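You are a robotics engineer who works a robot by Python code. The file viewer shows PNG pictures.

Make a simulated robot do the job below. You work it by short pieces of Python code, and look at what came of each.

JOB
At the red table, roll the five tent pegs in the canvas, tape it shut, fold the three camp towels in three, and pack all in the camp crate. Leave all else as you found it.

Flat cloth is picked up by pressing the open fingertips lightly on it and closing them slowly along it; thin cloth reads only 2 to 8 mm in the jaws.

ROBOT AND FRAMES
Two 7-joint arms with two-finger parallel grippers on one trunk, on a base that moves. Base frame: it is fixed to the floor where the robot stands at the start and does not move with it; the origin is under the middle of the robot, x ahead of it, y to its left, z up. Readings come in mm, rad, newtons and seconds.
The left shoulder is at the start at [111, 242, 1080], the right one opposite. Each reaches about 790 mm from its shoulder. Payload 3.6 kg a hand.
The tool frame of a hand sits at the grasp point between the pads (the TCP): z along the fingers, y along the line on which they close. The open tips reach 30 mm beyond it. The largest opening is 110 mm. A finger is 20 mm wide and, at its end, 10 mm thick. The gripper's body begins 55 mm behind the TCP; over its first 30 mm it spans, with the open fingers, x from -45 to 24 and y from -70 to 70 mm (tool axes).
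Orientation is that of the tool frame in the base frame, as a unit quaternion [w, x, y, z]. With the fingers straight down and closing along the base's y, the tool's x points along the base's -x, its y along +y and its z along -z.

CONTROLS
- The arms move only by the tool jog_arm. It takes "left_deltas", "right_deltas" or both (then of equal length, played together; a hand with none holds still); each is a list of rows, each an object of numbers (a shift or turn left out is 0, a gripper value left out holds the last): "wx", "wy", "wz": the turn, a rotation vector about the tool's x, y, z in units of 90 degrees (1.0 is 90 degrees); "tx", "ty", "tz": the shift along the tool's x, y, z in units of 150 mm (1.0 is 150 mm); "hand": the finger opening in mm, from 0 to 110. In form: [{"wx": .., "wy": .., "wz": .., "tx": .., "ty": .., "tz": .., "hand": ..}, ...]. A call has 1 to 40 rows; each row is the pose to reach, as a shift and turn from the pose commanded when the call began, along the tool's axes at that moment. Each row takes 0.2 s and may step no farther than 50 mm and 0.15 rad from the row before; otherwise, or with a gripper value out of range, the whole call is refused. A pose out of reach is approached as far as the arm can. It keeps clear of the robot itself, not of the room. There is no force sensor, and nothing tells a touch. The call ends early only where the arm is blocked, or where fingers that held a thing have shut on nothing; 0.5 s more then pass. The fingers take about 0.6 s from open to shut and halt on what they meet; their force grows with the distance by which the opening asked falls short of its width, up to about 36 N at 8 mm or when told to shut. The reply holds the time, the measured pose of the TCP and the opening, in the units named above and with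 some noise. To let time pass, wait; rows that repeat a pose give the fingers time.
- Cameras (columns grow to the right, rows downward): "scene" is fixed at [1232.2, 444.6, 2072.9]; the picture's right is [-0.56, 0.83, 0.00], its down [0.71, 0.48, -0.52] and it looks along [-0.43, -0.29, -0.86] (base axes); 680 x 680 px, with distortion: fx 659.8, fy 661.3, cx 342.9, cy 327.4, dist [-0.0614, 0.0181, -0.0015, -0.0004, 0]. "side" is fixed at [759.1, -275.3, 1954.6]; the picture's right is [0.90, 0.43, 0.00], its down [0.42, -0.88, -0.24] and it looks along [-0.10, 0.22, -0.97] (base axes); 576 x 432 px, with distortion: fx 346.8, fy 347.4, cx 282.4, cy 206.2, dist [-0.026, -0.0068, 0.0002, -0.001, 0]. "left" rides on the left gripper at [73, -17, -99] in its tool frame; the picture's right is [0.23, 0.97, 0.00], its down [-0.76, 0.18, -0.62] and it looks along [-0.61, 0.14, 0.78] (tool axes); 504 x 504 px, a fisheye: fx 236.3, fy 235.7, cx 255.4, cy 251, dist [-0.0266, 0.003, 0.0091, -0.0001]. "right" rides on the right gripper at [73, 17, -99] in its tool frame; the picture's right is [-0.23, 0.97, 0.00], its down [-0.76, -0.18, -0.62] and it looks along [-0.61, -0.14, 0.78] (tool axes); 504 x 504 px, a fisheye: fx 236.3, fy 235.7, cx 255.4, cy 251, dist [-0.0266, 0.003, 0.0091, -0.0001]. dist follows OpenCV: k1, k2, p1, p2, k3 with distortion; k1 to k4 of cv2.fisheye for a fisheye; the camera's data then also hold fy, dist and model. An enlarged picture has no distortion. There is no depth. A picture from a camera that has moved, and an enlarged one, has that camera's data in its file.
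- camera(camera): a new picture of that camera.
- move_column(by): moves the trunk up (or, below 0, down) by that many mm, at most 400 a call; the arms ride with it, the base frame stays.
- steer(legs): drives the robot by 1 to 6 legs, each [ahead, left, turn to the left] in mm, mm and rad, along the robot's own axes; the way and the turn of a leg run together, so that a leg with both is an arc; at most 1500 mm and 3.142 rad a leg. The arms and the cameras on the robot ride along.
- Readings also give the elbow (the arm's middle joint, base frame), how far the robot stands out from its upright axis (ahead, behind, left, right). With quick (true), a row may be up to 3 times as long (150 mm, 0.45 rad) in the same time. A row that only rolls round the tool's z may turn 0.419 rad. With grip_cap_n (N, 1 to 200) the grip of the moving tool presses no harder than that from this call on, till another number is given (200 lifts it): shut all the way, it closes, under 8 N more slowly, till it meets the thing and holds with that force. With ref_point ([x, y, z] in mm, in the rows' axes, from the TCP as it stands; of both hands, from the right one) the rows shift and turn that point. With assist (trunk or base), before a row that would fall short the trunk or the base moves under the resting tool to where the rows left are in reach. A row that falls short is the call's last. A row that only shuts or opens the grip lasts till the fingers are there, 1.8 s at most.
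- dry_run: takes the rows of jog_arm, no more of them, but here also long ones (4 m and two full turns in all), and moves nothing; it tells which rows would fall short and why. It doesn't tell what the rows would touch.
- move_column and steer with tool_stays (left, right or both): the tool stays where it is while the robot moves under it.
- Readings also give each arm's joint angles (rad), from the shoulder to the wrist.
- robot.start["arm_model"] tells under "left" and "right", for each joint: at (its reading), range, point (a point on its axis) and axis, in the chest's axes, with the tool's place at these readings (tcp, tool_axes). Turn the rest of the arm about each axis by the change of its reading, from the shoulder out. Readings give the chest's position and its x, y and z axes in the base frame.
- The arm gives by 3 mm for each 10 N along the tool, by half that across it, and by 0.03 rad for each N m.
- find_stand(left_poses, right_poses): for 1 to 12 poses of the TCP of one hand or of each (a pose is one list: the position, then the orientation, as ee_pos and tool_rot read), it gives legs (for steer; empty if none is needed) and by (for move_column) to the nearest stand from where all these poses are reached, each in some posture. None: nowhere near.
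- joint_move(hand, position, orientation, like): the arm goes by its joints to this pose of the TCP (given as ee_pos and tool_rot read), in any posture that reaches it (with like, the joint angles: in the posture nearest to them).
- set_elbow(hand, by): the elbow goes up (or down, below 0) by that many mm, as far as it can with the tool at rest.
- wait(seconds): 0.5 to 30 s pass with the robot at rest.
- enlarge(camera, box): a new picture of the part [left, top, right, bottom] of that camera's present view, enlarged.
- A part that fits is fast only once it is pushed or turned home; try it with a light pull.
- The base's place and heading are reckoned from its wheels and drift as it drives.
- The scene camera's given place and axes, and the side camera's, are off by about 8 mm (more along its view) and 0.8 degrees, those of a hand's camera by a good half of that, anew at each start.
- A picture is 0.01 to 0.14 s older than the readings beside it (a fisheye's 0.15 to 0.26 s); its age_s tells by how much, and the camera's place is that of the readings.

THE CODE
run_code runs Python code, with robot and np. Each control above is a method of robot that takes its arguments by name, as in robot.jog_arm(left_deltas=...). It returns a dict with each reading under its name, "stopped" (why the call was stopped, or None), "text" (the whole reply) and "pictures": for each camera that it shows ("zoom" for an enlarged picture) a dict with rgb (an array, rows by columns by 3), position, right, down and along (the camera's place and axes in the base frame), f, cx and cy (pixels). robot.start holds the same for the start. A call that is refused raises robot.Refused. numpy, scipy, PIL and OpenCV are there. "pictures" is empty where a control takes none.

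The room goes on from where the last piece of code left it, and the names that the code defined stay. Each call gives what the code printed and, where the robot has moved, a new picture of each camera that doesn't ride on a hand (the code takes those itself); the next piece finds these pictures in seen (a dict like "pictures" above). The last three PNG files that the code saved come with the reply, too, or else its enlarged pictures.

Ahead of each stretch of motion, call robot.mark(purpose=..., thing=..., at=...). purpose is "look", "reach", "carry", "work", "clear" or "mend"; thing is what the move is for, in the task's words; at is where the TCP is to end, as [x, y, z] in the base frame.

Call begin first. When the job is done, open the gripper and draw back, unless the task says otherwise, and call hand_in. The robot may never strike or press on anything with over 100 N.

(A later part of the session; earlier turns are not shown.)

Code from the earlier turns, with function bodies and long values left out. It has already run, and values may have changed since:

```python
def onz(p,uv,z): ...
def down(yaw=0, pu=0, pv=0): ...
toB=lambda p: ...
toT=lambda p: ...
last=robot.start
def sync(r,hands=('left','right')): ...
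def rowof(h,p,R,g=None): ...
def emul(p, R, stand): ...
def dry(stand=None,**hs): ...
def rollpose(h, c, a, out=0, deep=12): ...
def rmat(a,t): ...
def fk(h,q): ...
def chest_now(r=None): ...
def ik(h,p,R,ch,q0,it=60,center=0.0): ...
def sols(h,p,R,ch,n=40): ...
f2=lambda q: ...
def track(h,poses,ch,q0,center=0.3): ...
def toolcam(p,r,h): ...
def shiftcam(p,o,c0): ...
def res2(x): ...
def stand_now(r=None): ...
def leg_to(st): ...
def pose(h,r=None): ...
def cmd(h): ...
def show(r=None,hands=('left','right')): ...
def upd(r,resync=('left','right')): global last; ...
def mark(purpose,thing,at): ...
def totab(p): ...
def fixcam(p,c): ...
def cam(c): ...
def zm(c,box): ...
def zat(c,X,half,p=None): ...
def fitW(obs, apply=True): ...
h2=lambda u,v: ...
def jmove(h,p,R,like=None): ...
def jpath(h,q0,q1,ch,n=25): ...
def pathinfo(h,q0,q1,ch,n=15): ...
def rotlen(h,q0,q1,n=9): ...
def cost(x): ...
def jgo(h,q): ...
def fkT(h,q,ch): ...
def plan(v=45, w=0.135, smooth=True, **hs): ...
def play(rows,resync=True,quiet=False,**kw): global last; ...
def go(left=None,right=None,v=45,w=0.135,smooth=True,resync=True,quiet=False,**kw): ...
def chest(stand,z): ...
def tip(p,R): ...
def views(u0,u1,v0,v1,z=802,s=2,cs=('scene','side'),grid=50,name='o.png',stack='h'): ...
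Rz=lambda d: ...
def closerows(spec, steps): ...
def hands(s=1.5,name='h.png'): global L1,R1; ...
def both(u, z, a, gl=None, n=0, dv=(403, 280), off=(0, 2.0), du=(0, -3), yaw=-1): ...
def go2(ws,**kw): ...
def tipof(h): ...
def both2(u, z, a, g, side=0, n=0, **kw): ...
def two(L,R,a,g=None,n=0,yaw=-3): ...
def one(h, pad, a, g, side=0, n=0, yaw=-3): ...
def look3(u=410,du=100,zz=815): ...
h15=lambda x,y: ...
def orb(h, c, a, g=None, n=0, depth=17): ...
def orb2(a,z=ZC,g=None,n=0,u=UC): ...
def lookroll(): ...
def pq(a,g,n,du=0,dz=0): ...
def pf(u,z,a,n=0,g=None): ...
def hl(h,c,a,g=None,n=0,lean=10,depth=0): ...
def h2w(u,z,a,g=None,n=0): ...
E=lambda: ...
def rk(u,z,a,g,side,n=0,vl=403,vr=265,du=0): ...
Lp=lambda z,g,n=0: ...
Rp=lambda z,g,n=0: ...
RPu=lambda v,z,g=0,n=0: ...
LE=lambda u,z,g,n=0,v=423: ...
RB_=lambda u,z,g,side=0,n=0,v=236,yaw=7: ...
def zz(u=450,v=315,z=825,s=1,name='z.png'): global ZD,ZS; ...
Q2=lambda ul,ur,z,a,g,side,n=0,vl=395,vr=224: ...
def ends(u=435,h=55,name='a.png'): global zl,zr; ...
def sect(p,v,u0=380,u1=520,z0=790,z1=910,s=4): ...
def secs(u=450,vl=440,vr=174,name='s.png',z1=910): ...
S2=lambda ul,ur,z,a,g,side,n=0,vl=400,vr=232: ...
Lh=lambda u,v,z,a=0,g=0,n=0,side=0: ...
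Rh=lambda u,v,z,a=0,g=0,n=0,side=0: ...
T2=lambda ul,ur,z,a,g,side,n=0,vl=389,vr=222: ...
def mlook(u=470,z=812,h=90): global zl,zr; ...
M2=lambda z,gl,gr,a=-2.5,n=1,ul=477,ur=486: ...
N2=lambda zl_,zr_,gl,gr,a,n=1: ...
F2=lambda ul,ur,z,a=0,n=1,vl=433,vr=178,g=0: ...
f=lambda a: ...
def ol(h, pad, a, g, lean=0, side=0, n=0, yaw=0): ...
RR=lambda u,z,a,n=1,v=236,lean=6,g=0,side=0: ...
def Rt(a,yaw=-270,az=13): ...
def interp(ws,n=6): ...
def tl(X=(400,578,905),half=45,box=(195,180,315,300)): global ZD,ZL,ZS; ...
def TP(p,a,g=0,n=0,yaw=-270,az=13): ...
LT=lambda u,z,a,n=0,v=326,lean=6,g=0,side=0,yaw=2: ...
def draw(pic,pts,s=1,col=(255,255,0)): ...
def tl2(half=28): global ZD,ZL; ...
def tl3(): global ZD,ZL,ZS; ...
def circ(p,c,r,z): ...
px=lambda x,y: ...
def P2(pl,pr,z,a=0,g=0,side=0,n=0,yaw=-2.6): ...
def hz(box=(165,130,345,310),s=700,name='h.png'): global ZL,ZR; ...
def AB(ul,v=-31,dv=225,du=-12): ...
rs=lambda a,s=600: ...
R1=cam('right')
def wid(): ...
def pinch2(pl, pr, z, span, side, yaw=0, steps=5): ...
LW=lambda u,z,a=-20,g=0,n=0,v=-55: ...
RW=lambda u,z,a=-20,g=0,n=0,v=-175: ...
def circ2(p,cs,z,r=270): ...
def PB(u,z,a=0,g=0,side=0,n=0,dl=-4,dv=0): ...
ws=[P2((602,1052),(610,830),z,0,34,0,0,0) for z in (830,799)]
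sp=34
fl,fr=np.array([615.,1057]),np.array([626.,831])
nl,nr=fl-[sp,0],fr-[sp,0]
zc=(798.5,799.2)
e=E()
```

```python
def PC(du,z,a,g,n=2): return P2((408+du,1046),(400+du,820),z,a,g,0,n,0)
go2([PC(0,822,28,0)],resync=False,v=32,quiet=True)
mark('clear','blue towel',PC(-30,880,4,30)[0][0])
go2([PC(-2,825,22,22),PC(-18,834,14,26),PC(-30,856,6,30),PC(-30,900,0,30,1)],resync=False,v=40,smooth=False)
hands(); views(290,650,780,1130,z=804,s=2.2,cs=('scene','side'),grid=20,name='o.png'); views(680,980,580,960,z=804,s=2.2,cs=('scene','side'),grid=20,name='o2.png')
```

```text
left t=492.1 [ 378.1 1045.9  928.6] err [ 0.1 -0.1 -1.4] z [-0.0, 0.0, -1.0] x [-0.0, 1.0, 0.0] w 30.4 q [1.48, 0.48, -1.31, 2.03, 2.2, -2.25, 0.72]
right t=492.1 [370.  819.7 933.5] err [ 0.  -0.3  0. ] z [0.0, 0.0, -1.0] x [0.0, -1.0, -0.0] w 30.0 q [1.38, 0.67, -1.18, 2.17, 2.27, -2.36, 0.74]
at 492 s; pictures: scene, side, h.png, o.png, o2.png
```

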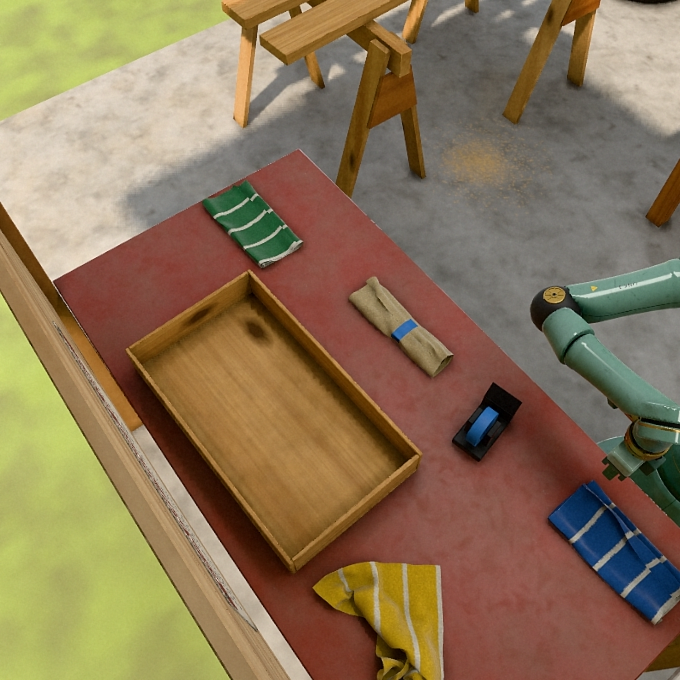

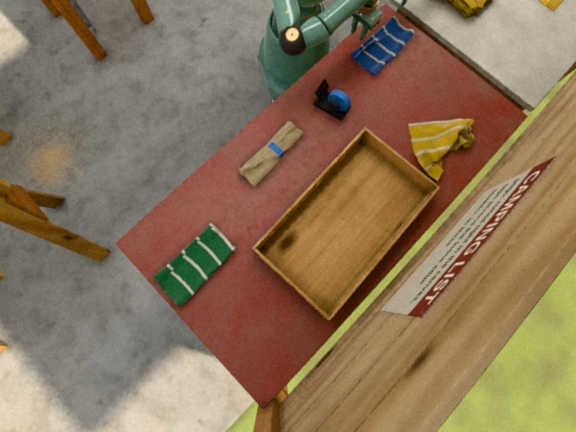

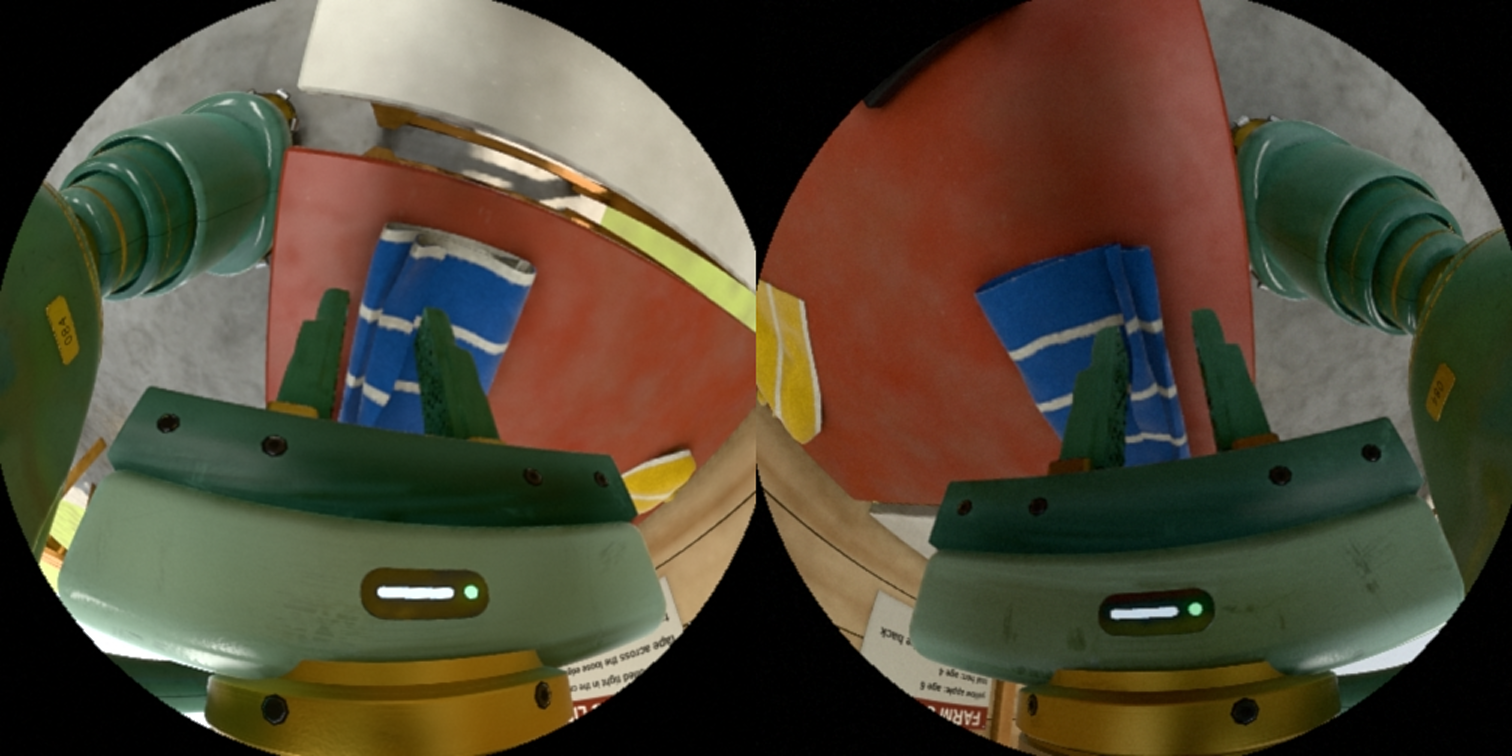

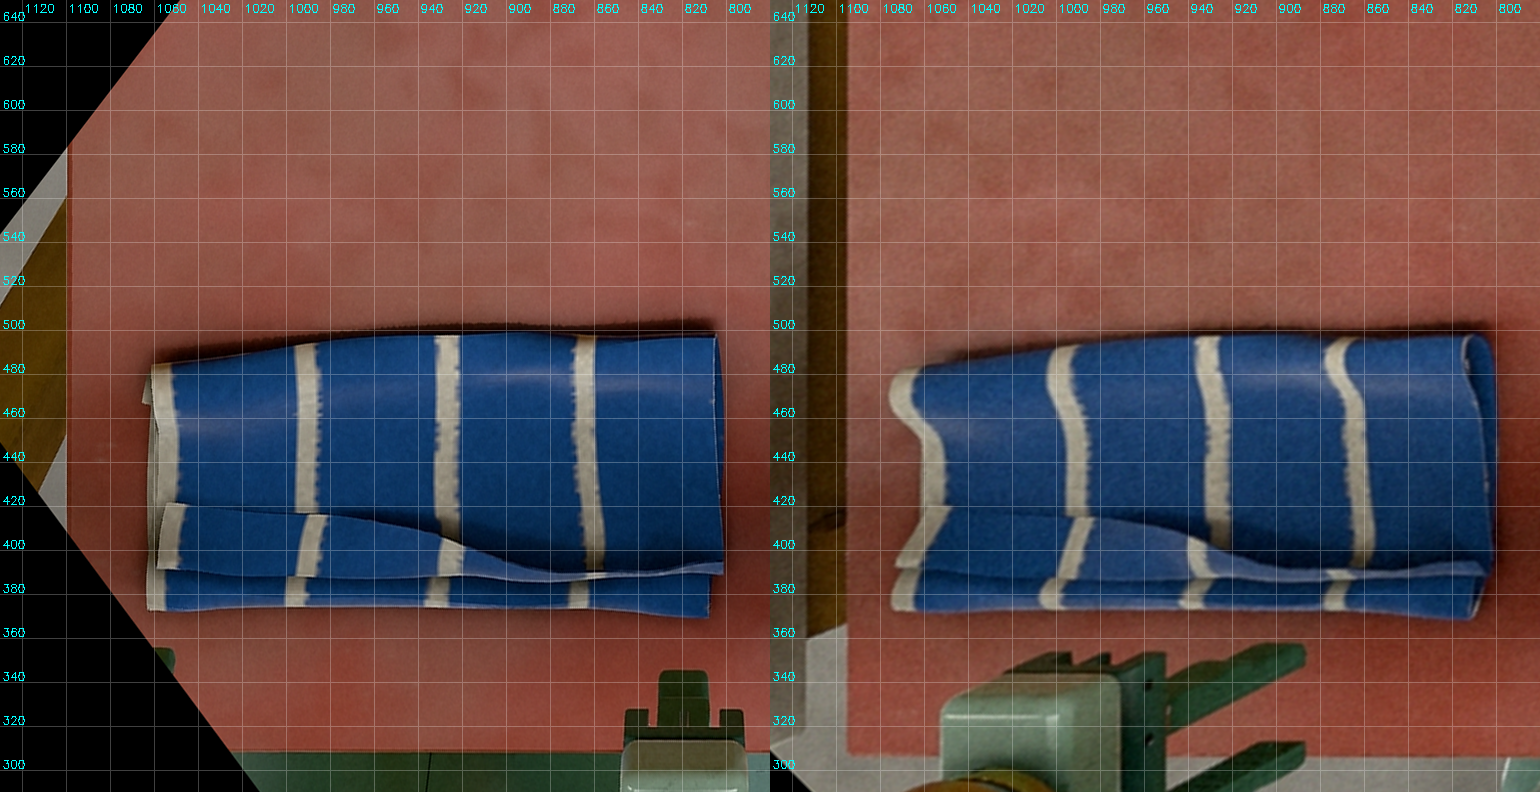

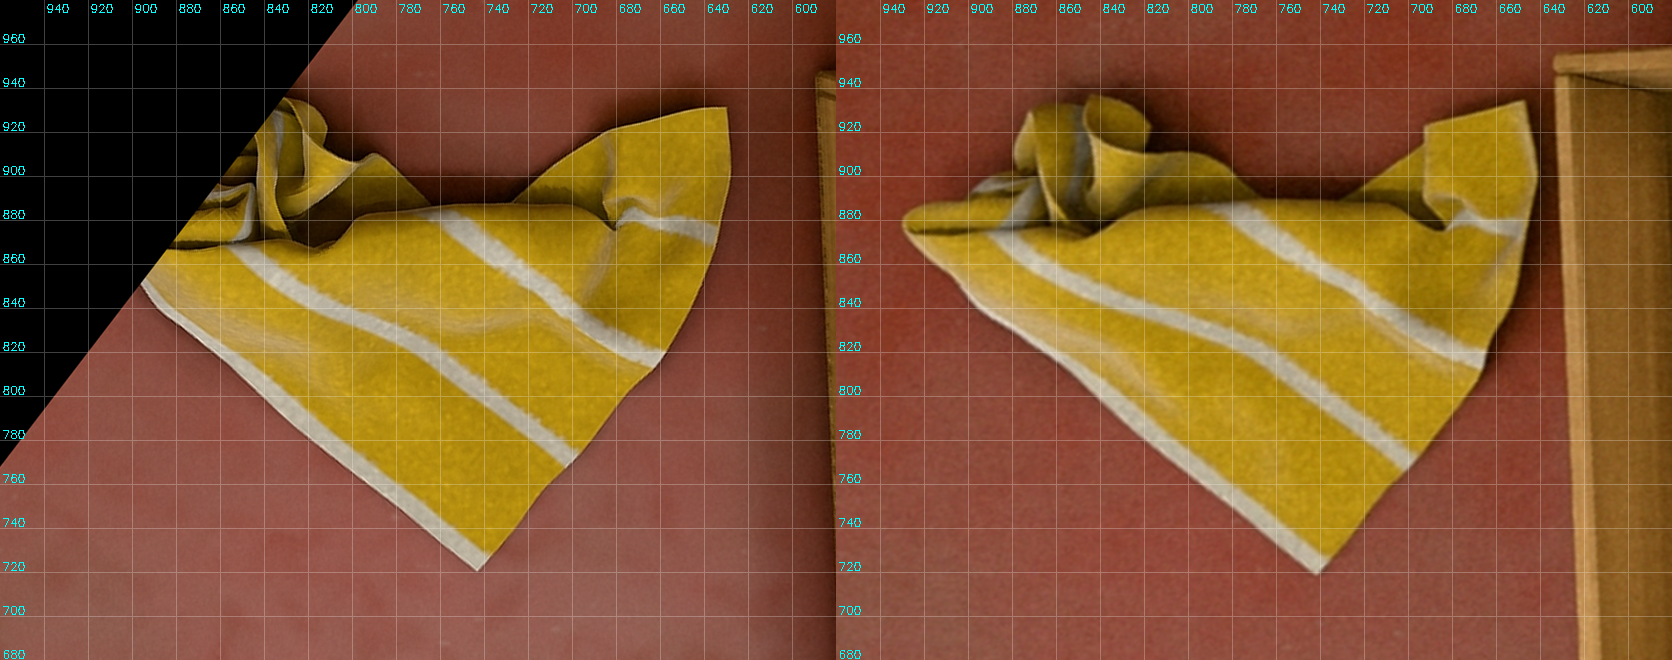

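```python
RW=lambda u,z,a=-20,g=0,n=0,v=922:one('right',(u,v,z+3.5),a,g,0,n,0)
wr=[RW(415,862,-10,10,v=885),RW(430,832),RW(428,810,n=2),RW(404,810.5,n=2),RW(384,816,n=2),RW(368,818,-10,n=1),RW(360,850,-4,10,n=1,v=900),RW(370,900,0,30,v=830)]
print(dry(right=wr)['text'])
mark('mend','blue towel',wr[5][0])
go(right=wr,resync=False,v=38)
hands(); views(290,550,780,1130,z=804,s=2.2,cs=('scene','side'),grid=20,name='o.png')
```

```text
every row is in reach
right t=495.7 [370.2 830.6 933.8] err [0.2 0.6 0.3] z [0.0, 0.0, -1.0] x [-0.0, -1.0, -0.0] w 30.0 q [1.39, 0.63, -1.2, 2.15, 2.26, -2.35, 0.76]
at 496 s; pictures: scene, side, h.png, o.png
```

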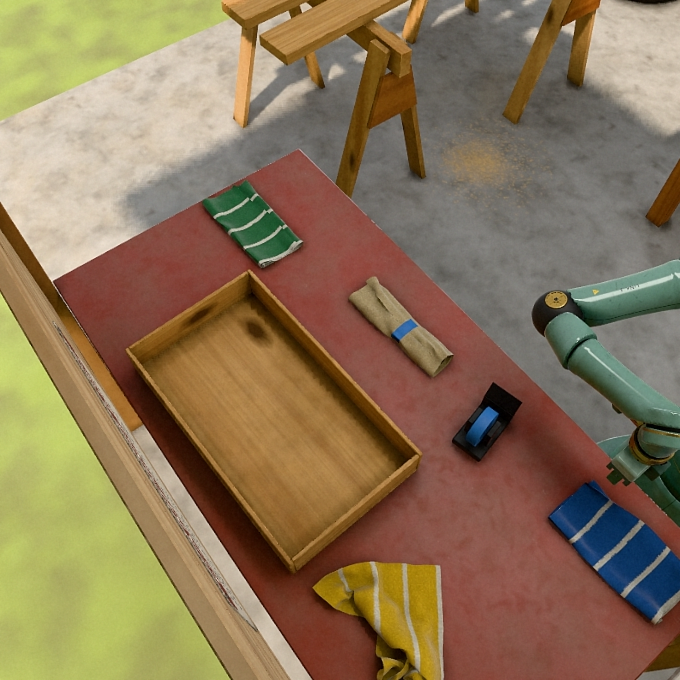

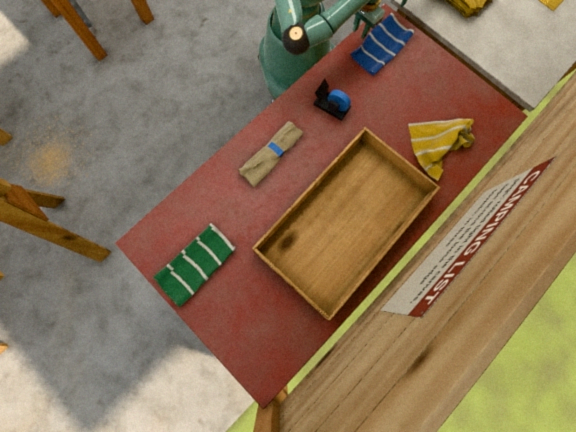

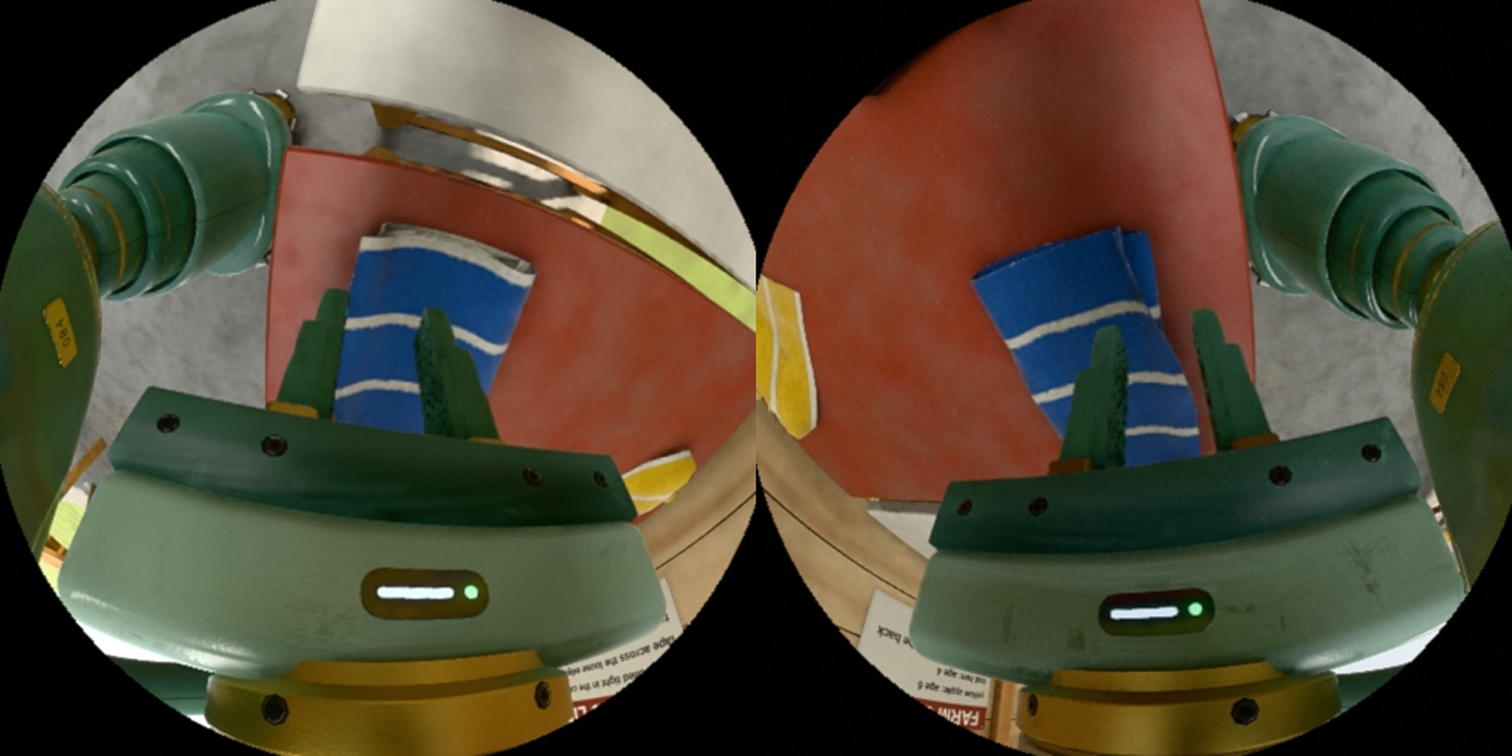

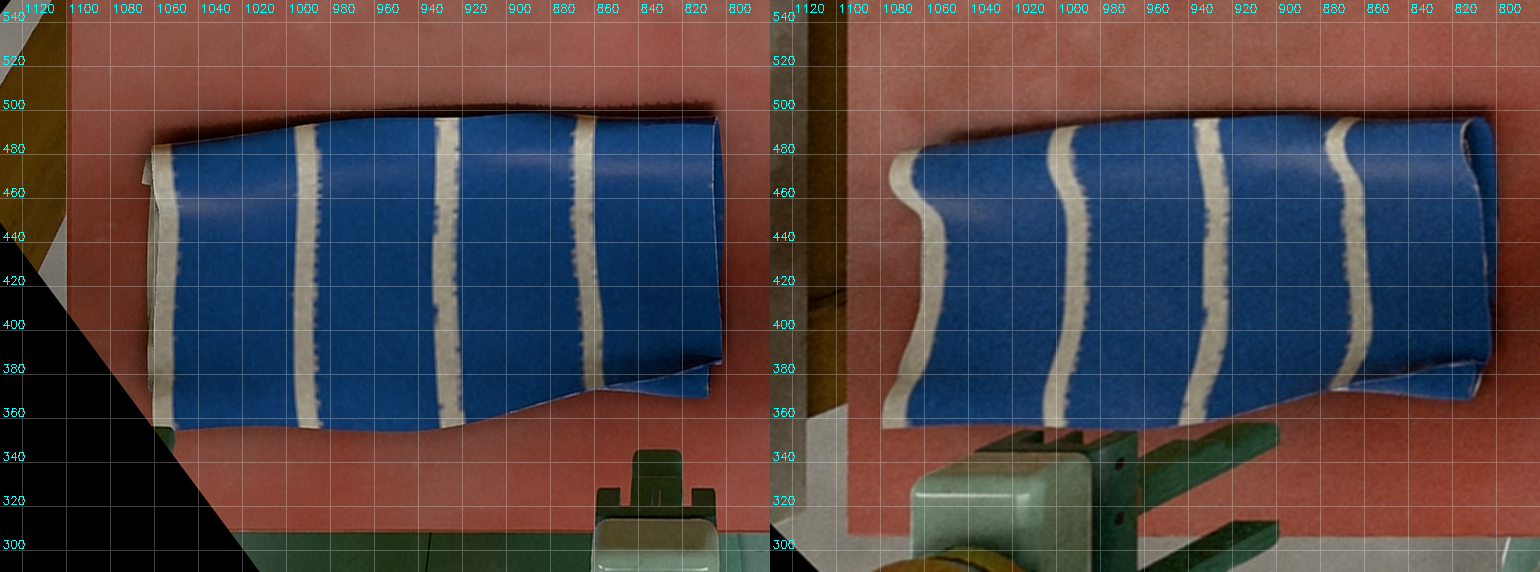

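```python
stY=(78,800,0); qL=np.array(last['left_joint angles']); qR=np.array(last['right_joint angles'])
y1=np.array([720.5,743.5]); sY=np.array([np.cos(np.radians(49)),np.sin(np.radians(49))]); hY=np.array([sY[1],-sY[0]])
for cz in (1100,1080,1060):
    ch=chest(stY,cz); s='%d: '%cz
    for lean in (8,14,20):
        c=y1+20*hY+40*sY; w_=ol('left',(*c,802),0,0,lean,0,0,49); q,e,mg,el=ik('left',w_[0],w_[1],ch,qL,center=0.3); s+=' lean %d j4 %.2f%s el %s'%(lean,q[3],' X' if e>2e-3 else '',np.round(el))
    for u_ in (755,775):
        w_=one('right',(u_,690,802),0,0,yaw=0); q,e,mg,el=ik('right',w_[0],w_[1],ch,qR,center=0.3); s+=' R%d j4 %.2f%s'%(u_,q[3],' X' if e>2e-3 else '')
    print(s,np.round(el))
```

```text
1100:  lean 8 j4 0.33 X el [ 470.  929. 1043.] lean 14 j4 0.44 el [ 475.  946. 1040.] lean 20 j4 0.77 el [ 481.  994. 1015.] R755 j4 0.57 R775 j4 0.35 X [ 486.  609. 1040.]
1080:  lean 8 j4 0.33 X el [ 478.  924. 1033.] lean 14 j4 0.64 el [ 491.  970. 1020.] lean 20 j4 0.88 el [ 493. 1007. 1000.] R755 j4 0.72 R775 j4 0.34 [ 497.  609. 1035.]
1060:  lean 8 j4 0.38 el [ 491.  929. 1028.] lean 14 j4 0.76 el [ 504.  986. 1005.] lean 20 j4 0.97 el [ 504. 1017.  986.] R755 j4 0.83 R775 j4 0.58 [ 508.  578. 1009.]
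at 496 s; pictures: none, as the robot has not moved
```

```python
stY=(78,785,-3)
tl_=ol('left',(660,830,960),0,34,12,0,0,35); tr_=one('right',(600,650,965),0,34,0,0,0)
mark('reach','yellow towel',(749,747,830))
wl=(*emul(tl_[0],tl_[1],stY),34); wr=(*emul(tr_[0],tr_[1],stY),34)
print(dry(left=[wl],right=[wr])['text'],wl[0],wr[0])
go(left=[wl],right=[wr],resync=False,quiet=True)
r=robot.steer(legs=[leg_to(stY)]); upd(r); print(r['stopped'],stand_now())
if not r['stopped']:
    r=robot.move_column(by=-72); upd(r); print(r['stopped'],r['chest position']); show()
hands(); views(560,980,580,960,z=803,s=2,cs=('left','right'),grid=20,name='o.png')
```

```text
every row is in reach [ 534.6 1047.7  989.3] [490.9 859.1 995. ]
None [ 77.1 784.4  -3.7]
None [424.8, 678.0, 1067.8]
left t=502.0 [657.1 831.  916.8] err [0. 0. 0.] z [0.12, -0.18, -0.98] x [-0.56, 0.8, -0.21] w 33.7 q [1.82, 0.48, -1.4, 1.64, 2.09, -1.84, 0.82]
right t=502.0 [599.3 646.2 923.9] err [0. 0. 0.] z [0.0, 0.0, -1.0] x [-0.0, -1.0, -0.0] w 34.0 q [1.97, 0.5, -1.57, 1.72, 2.33, -1.98, 0.25]
at 502 s; pictures: scene, side, h.png, o.png
```

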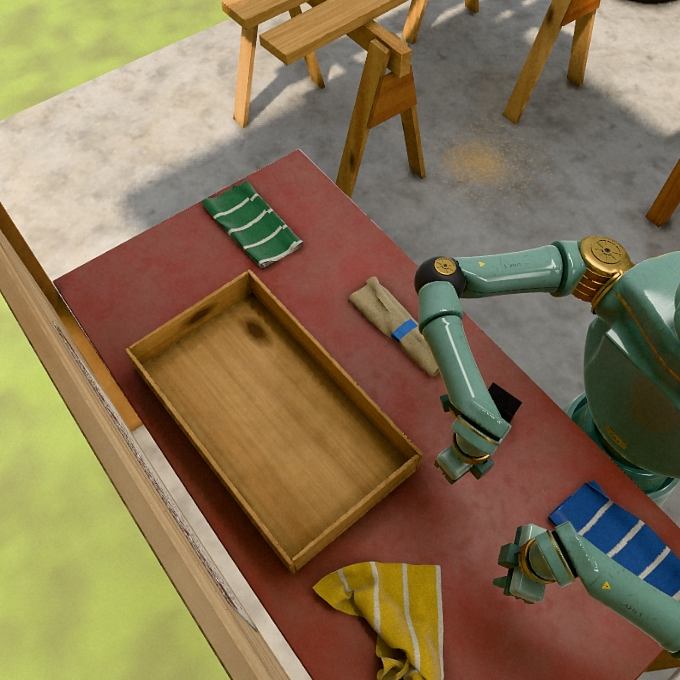

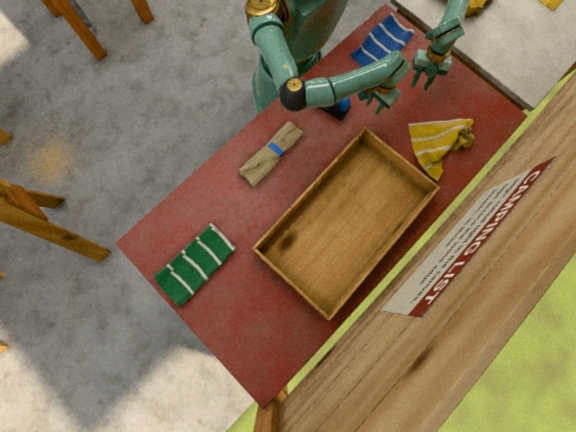

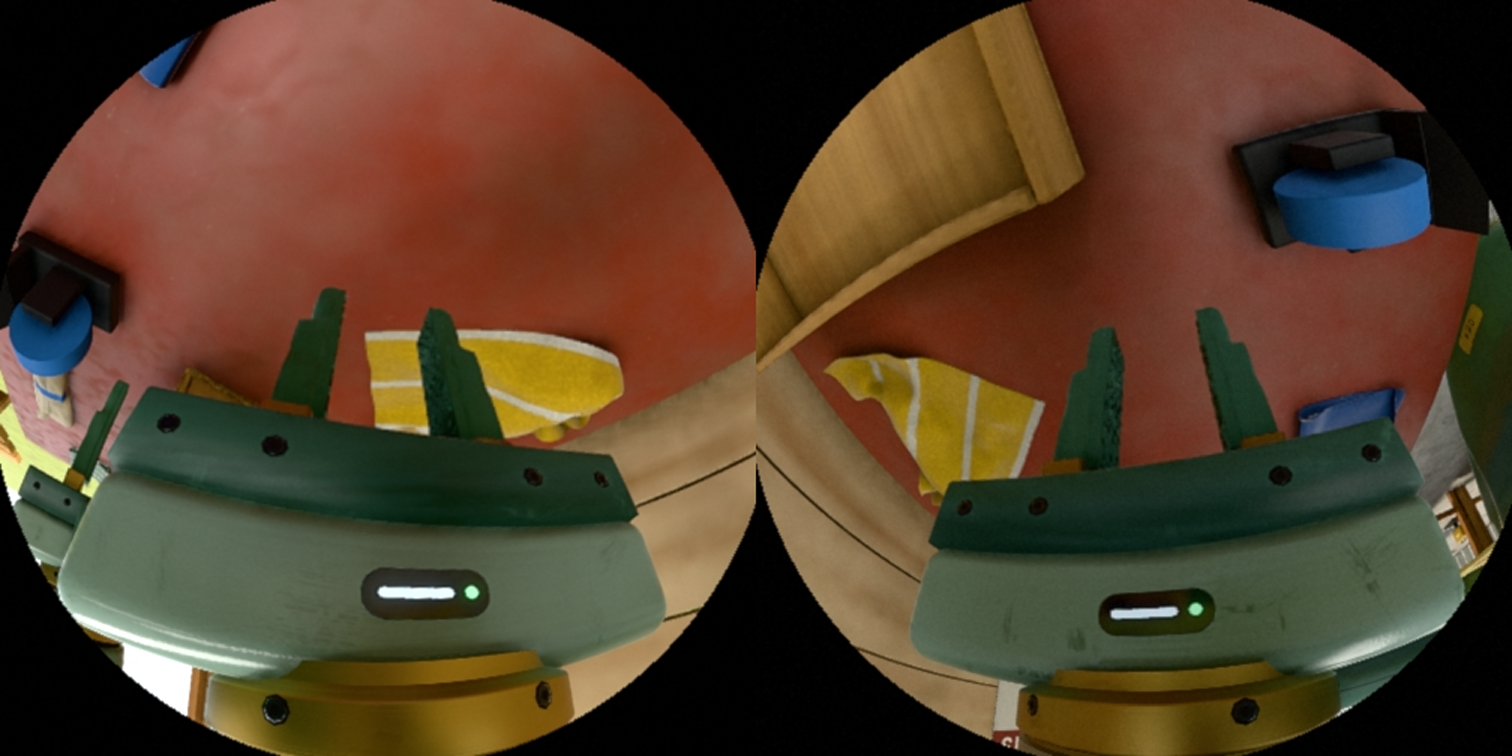

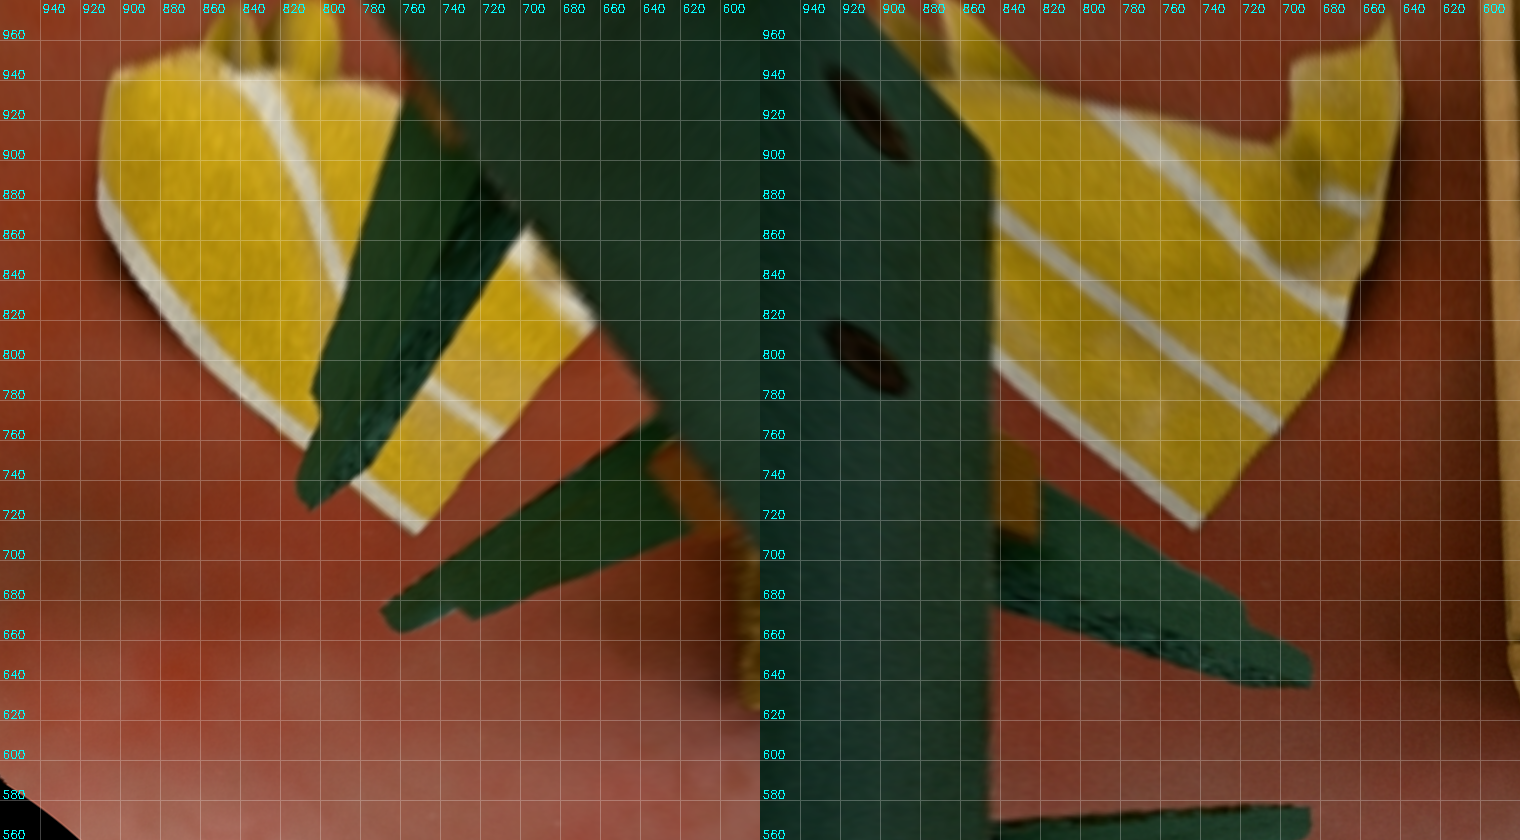

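```python
y1=np.array([715.,750]); sp=34; n0=y1+20*hY+5*sY; f0=n0+sp*sY
for lean in (5,8,11):
    YL=lambda p,z,g,side=0,n=0,lean=lean,yaw=49,a=0:ol('left',(*p,z),a,g,lean,side,n,yaw)
    t=dry(left=[YL(n0,815,sp,-1),YL(n0,799,sp,-1),YL(f0,799,0,1)])['text']; print(lean,t[:200])
    if t.startswith('every'): break
lean+=2; print(lean)
YL=lambda p,z,g,side=0,n=0,lean=lean,yaw=49,a=0:ol('left',(*p,z),a,g,lean,side,n,yaw)
zc=798.6+10*np.sin(np.radians(lean))*0.7
mark('reach','yellow towel',YL(n0,zc,sp,-1)[0])
go(left=[YL(n0-[10,-10],835,sp,-1),YL(n0,808,sp,-1,2),YL(n0,zc,sp,-1,2)],resync=False); e=E()[0]; hz(name='a.png')
if 0.3<e<3.5:
    go(left=[YL(f0,zc,float(g_),1,1 if g_>0 else 2) for g_ in np.linspace(sp,0,6)],resync=False,smooth=False); hz()
```

```text
5 every row is in reach
7
left t=503.9 [742.5 756.2 831. ] err [0.8 0.3 1.8] z [0.1, -0.07, -0.99] x [-0.75, 0.65, -0.12] w 33.7 q [1.72, 0.01, -1.46, 0.84, 1.91, -1.74, 0.7]
left t=505.7 [753.4 768.3 831. ] err [ 0.5 -0.4  1.8] z [0.1, -0.08, -0.99] x [-0.75, 0.65, -0.12] w 2.3 q [1.72, 0.01, -1.44, 0.78, 1.91, -1.74, 0.64]
at 506 s; pictures: scene, side, a.png, h.png
```

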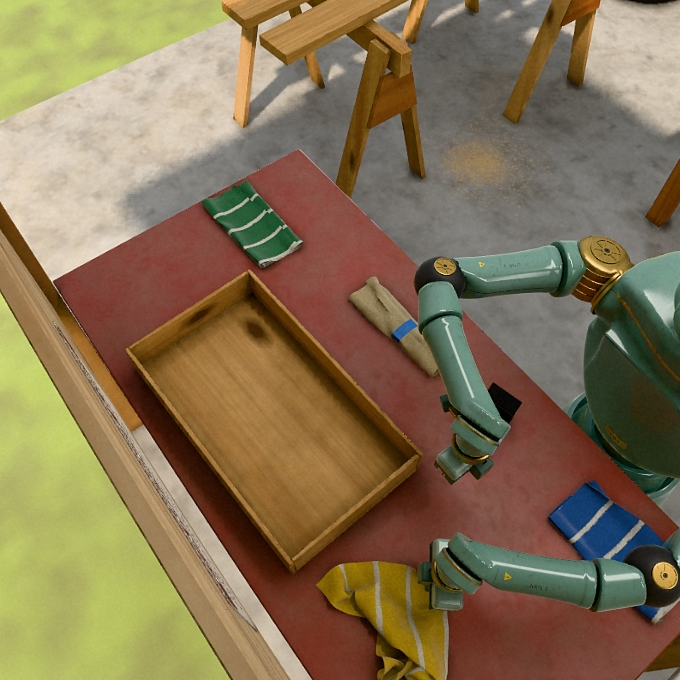

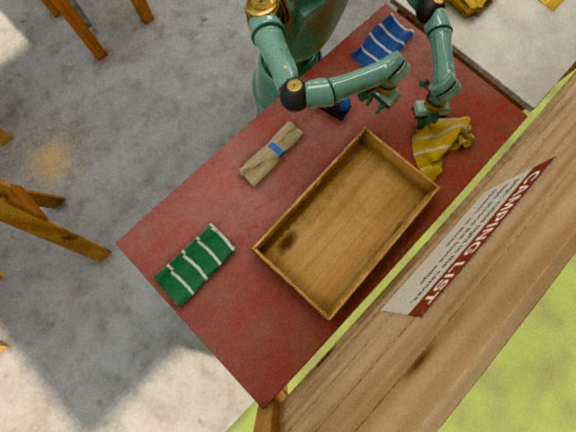

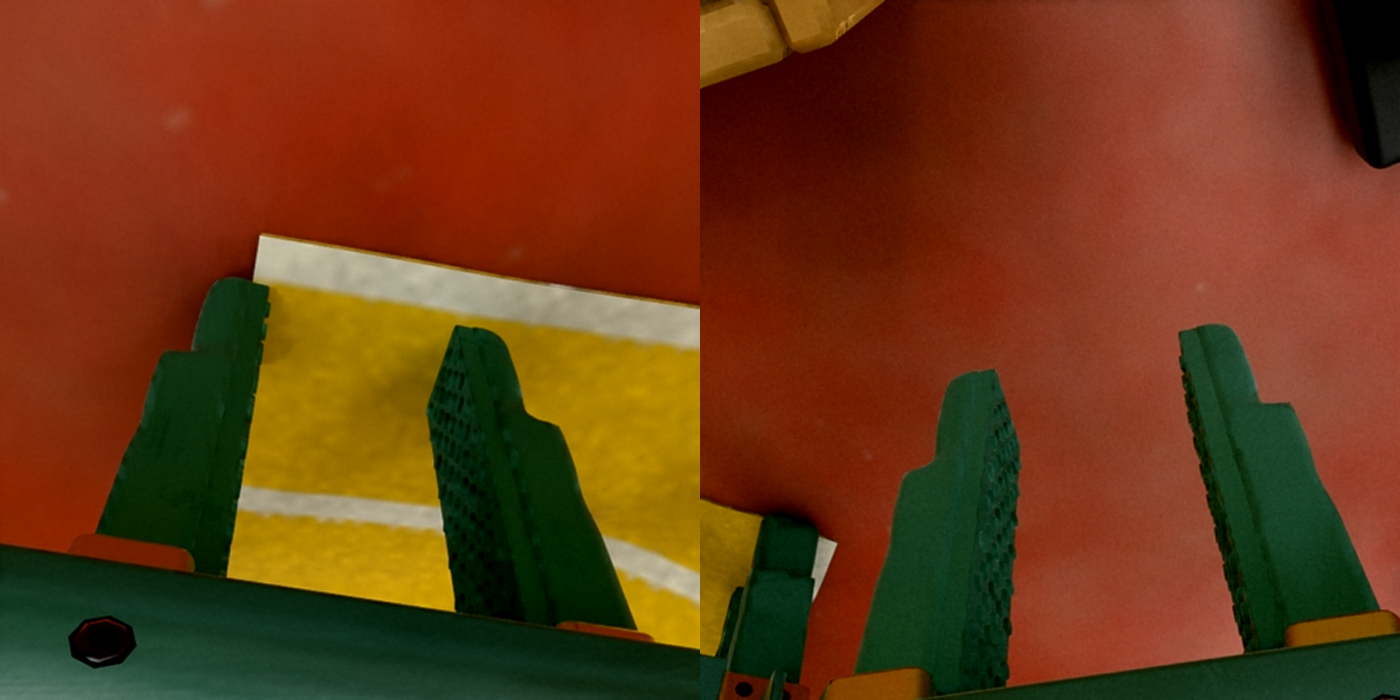

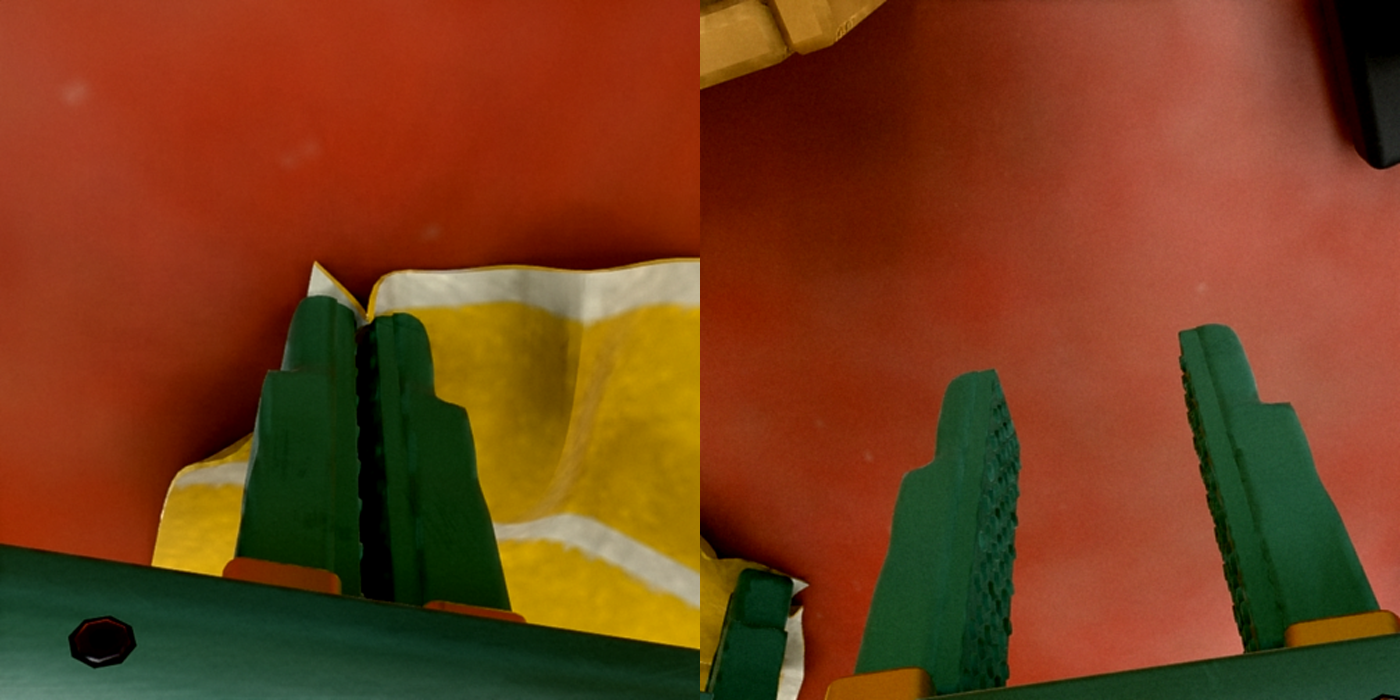

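```python
ws=[YL((748,771),812,0,n=1),YL((660,825),816,0,yaw=42,lean=4),YL((565,885),818,0,yaw=35,lean=0)]
print(dry(left=ws)['text'])
mark('work','yellow towel',ws[-1][0])
go(left=ws,resync=False,v=30)
hands(); views(500,960,580,1060,z=804,s=1.8,cs=('scene','side'),grid=20,name='o.png')
```

```text
every row is in reach
left t=508.7 [565.4 884.5 847.7] err [ 0.4 -0.5 -0.3] z [0.0, 0.0, -1.0] x [-0.57, 0.82, 0.0] w 2.0 q [1.8, 0.63, -1.59, 1.97, 2.11, -1.88, 1.04]
at 509 s; pictures: scene, side, h.png, o.png
```

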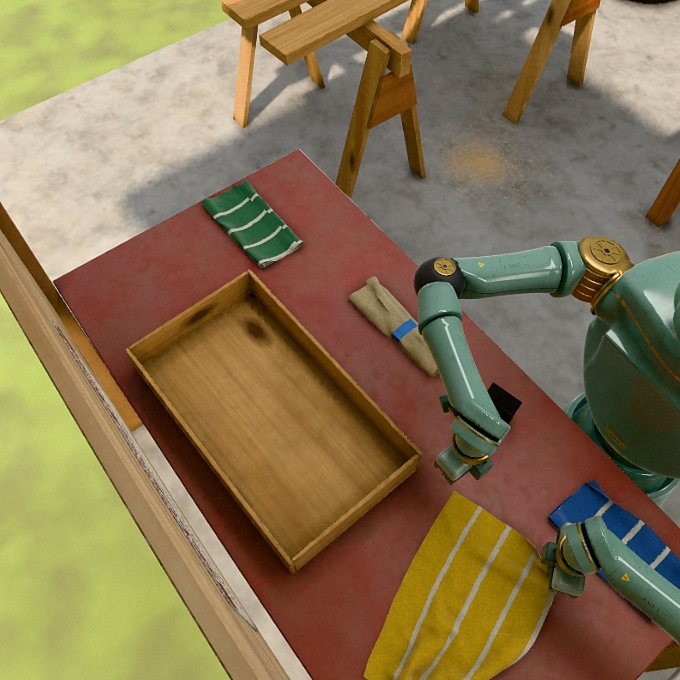

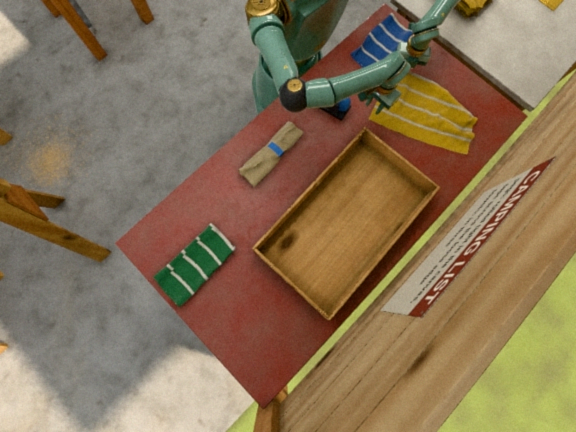

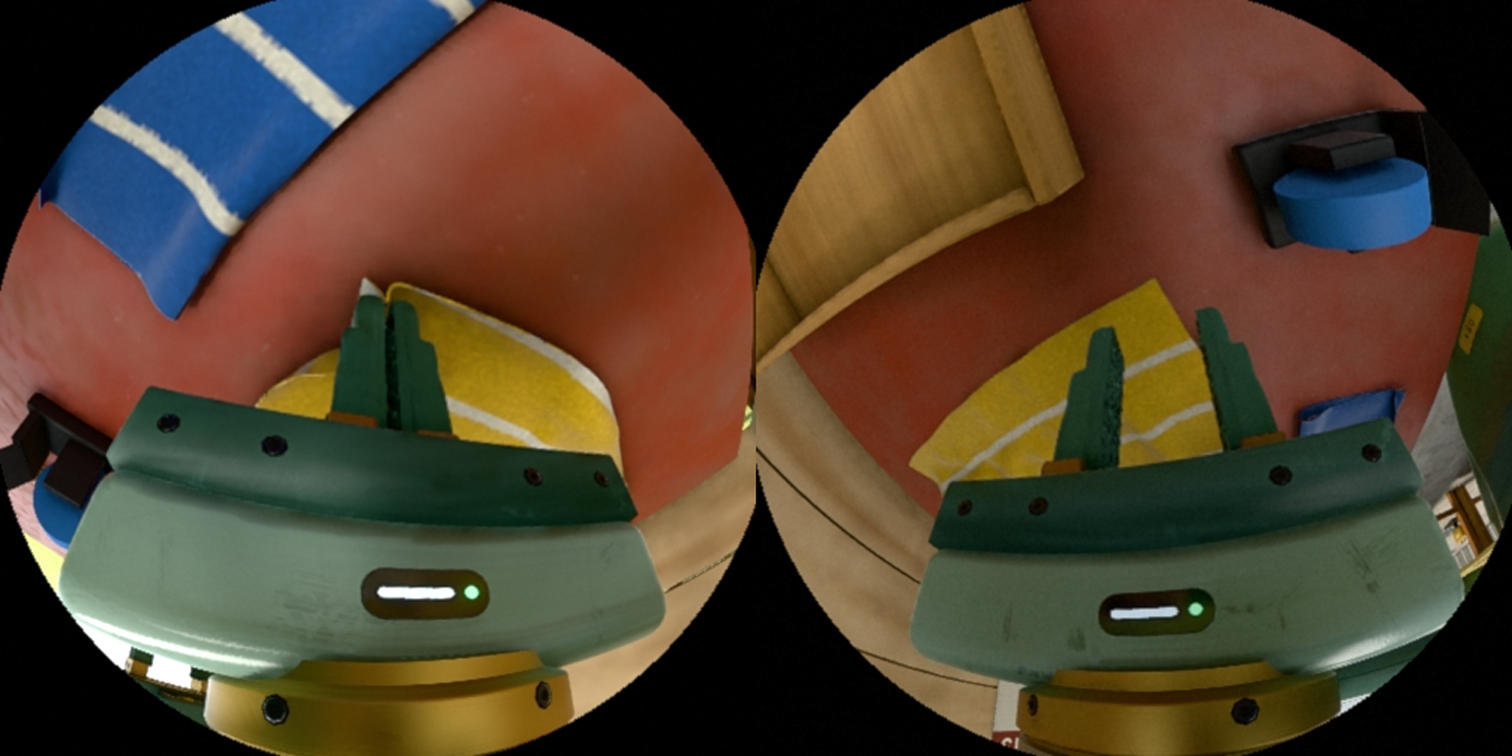

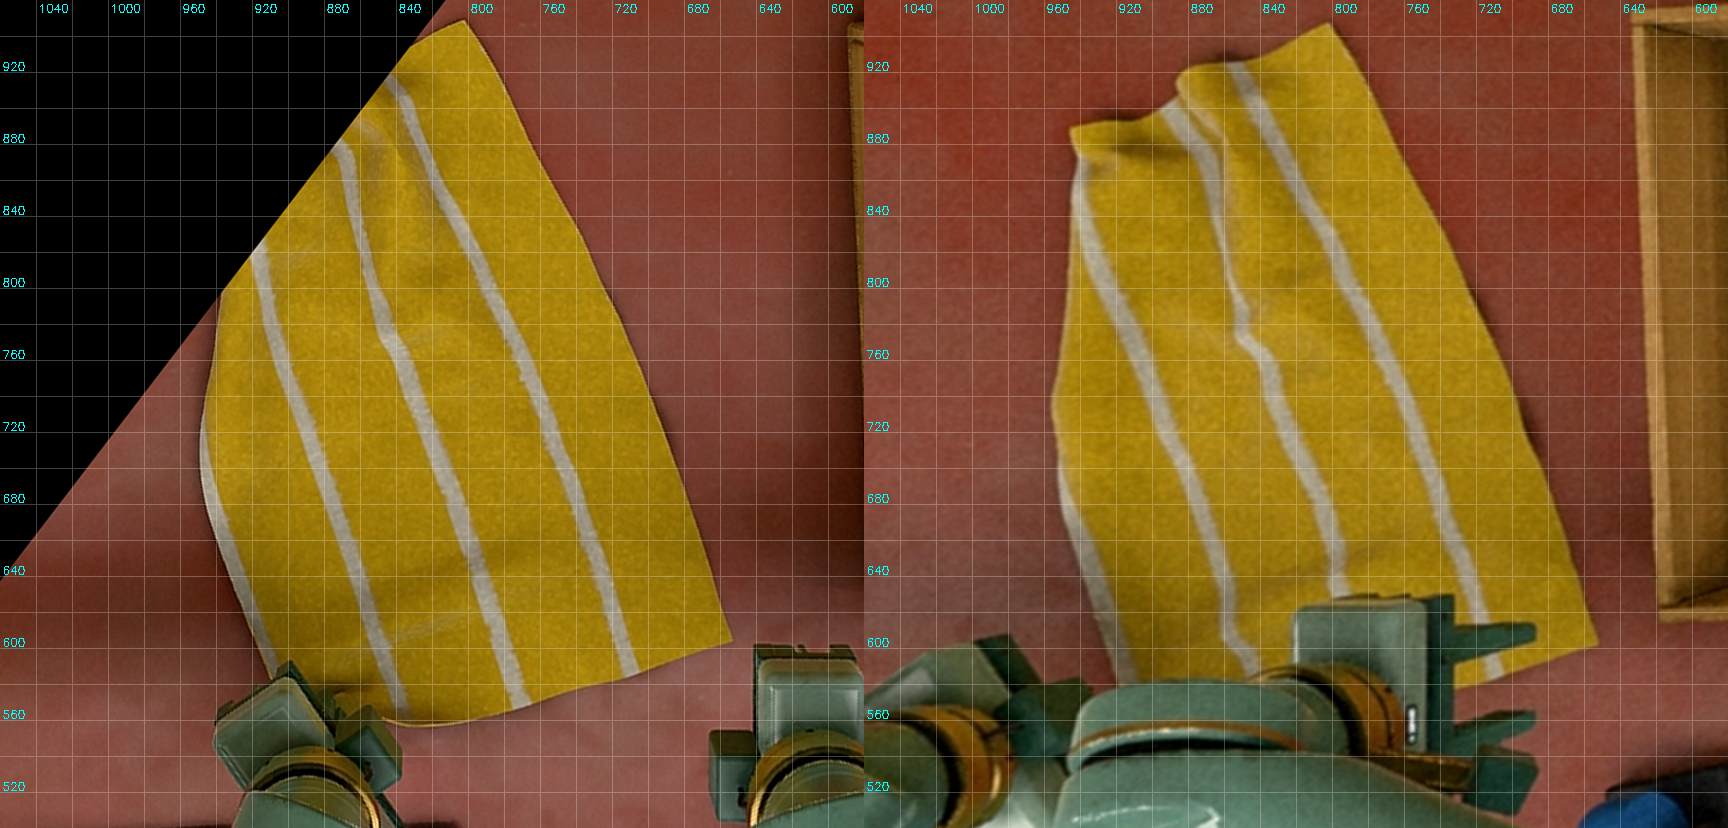

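```python
y2=onz(R1,px(1156-756,278),803.5)[:2]; print(y2)
yw=18; s2=Rz(yw).apply([1,0,0])[:2]; h2=Rz(yw).apply([0,1,0])[:2]; sp=34
n0=y2+20*h2+5*s2; f0=n0+sp*s2
YR=lambda p,z,g,side=0,n=0,yaw=yw,a=0:one('right',(p[0],p[1],z+3.5),a,g,side,n,yaw)
ws=[YR(n0-[6,6],835,sp,-1),YR(n0,808,sp,-1,2),YR(n0,798.9,sp,-1,2)]
print(dry(right=ws)['text'])
mark('reach','yellow towel',ws[-1][0])
go(right=ws,resync=False); e=E()[1]; hz(name='a.png')
if 0.3<e<3.5:
    go(right=[YR(f0,798.9,float(g_),1,1 if g_>0 else 2) for g_ in np.linspace(sp,0,6)],resync=False,smooth=False); hz()
```

```text
[599.1 655. ]
every row is in reach
right t=510.5 [614.1 680.9 834.6] err [0.3 0.1 2.2] z [0.0, 0.0, -1.0] x [0.31, -0.95, 0.0] w 34.0 q [1.72, 0.38, -1.52, 1.61, 2.07, -1.92, -0.1]
right t=512.2 [629.8 686.2 834.7] err [-0.2  0.2  2.3] z [-0.0, 0.0, -1.0] x [0.31, -0.95, -0.0] w 1.7 q [1.72, 0.35, -1.51, 1.53, 2.07, -1.92, -0.15]
at 512 s; pictures: scene, side, a.png, h.png
```

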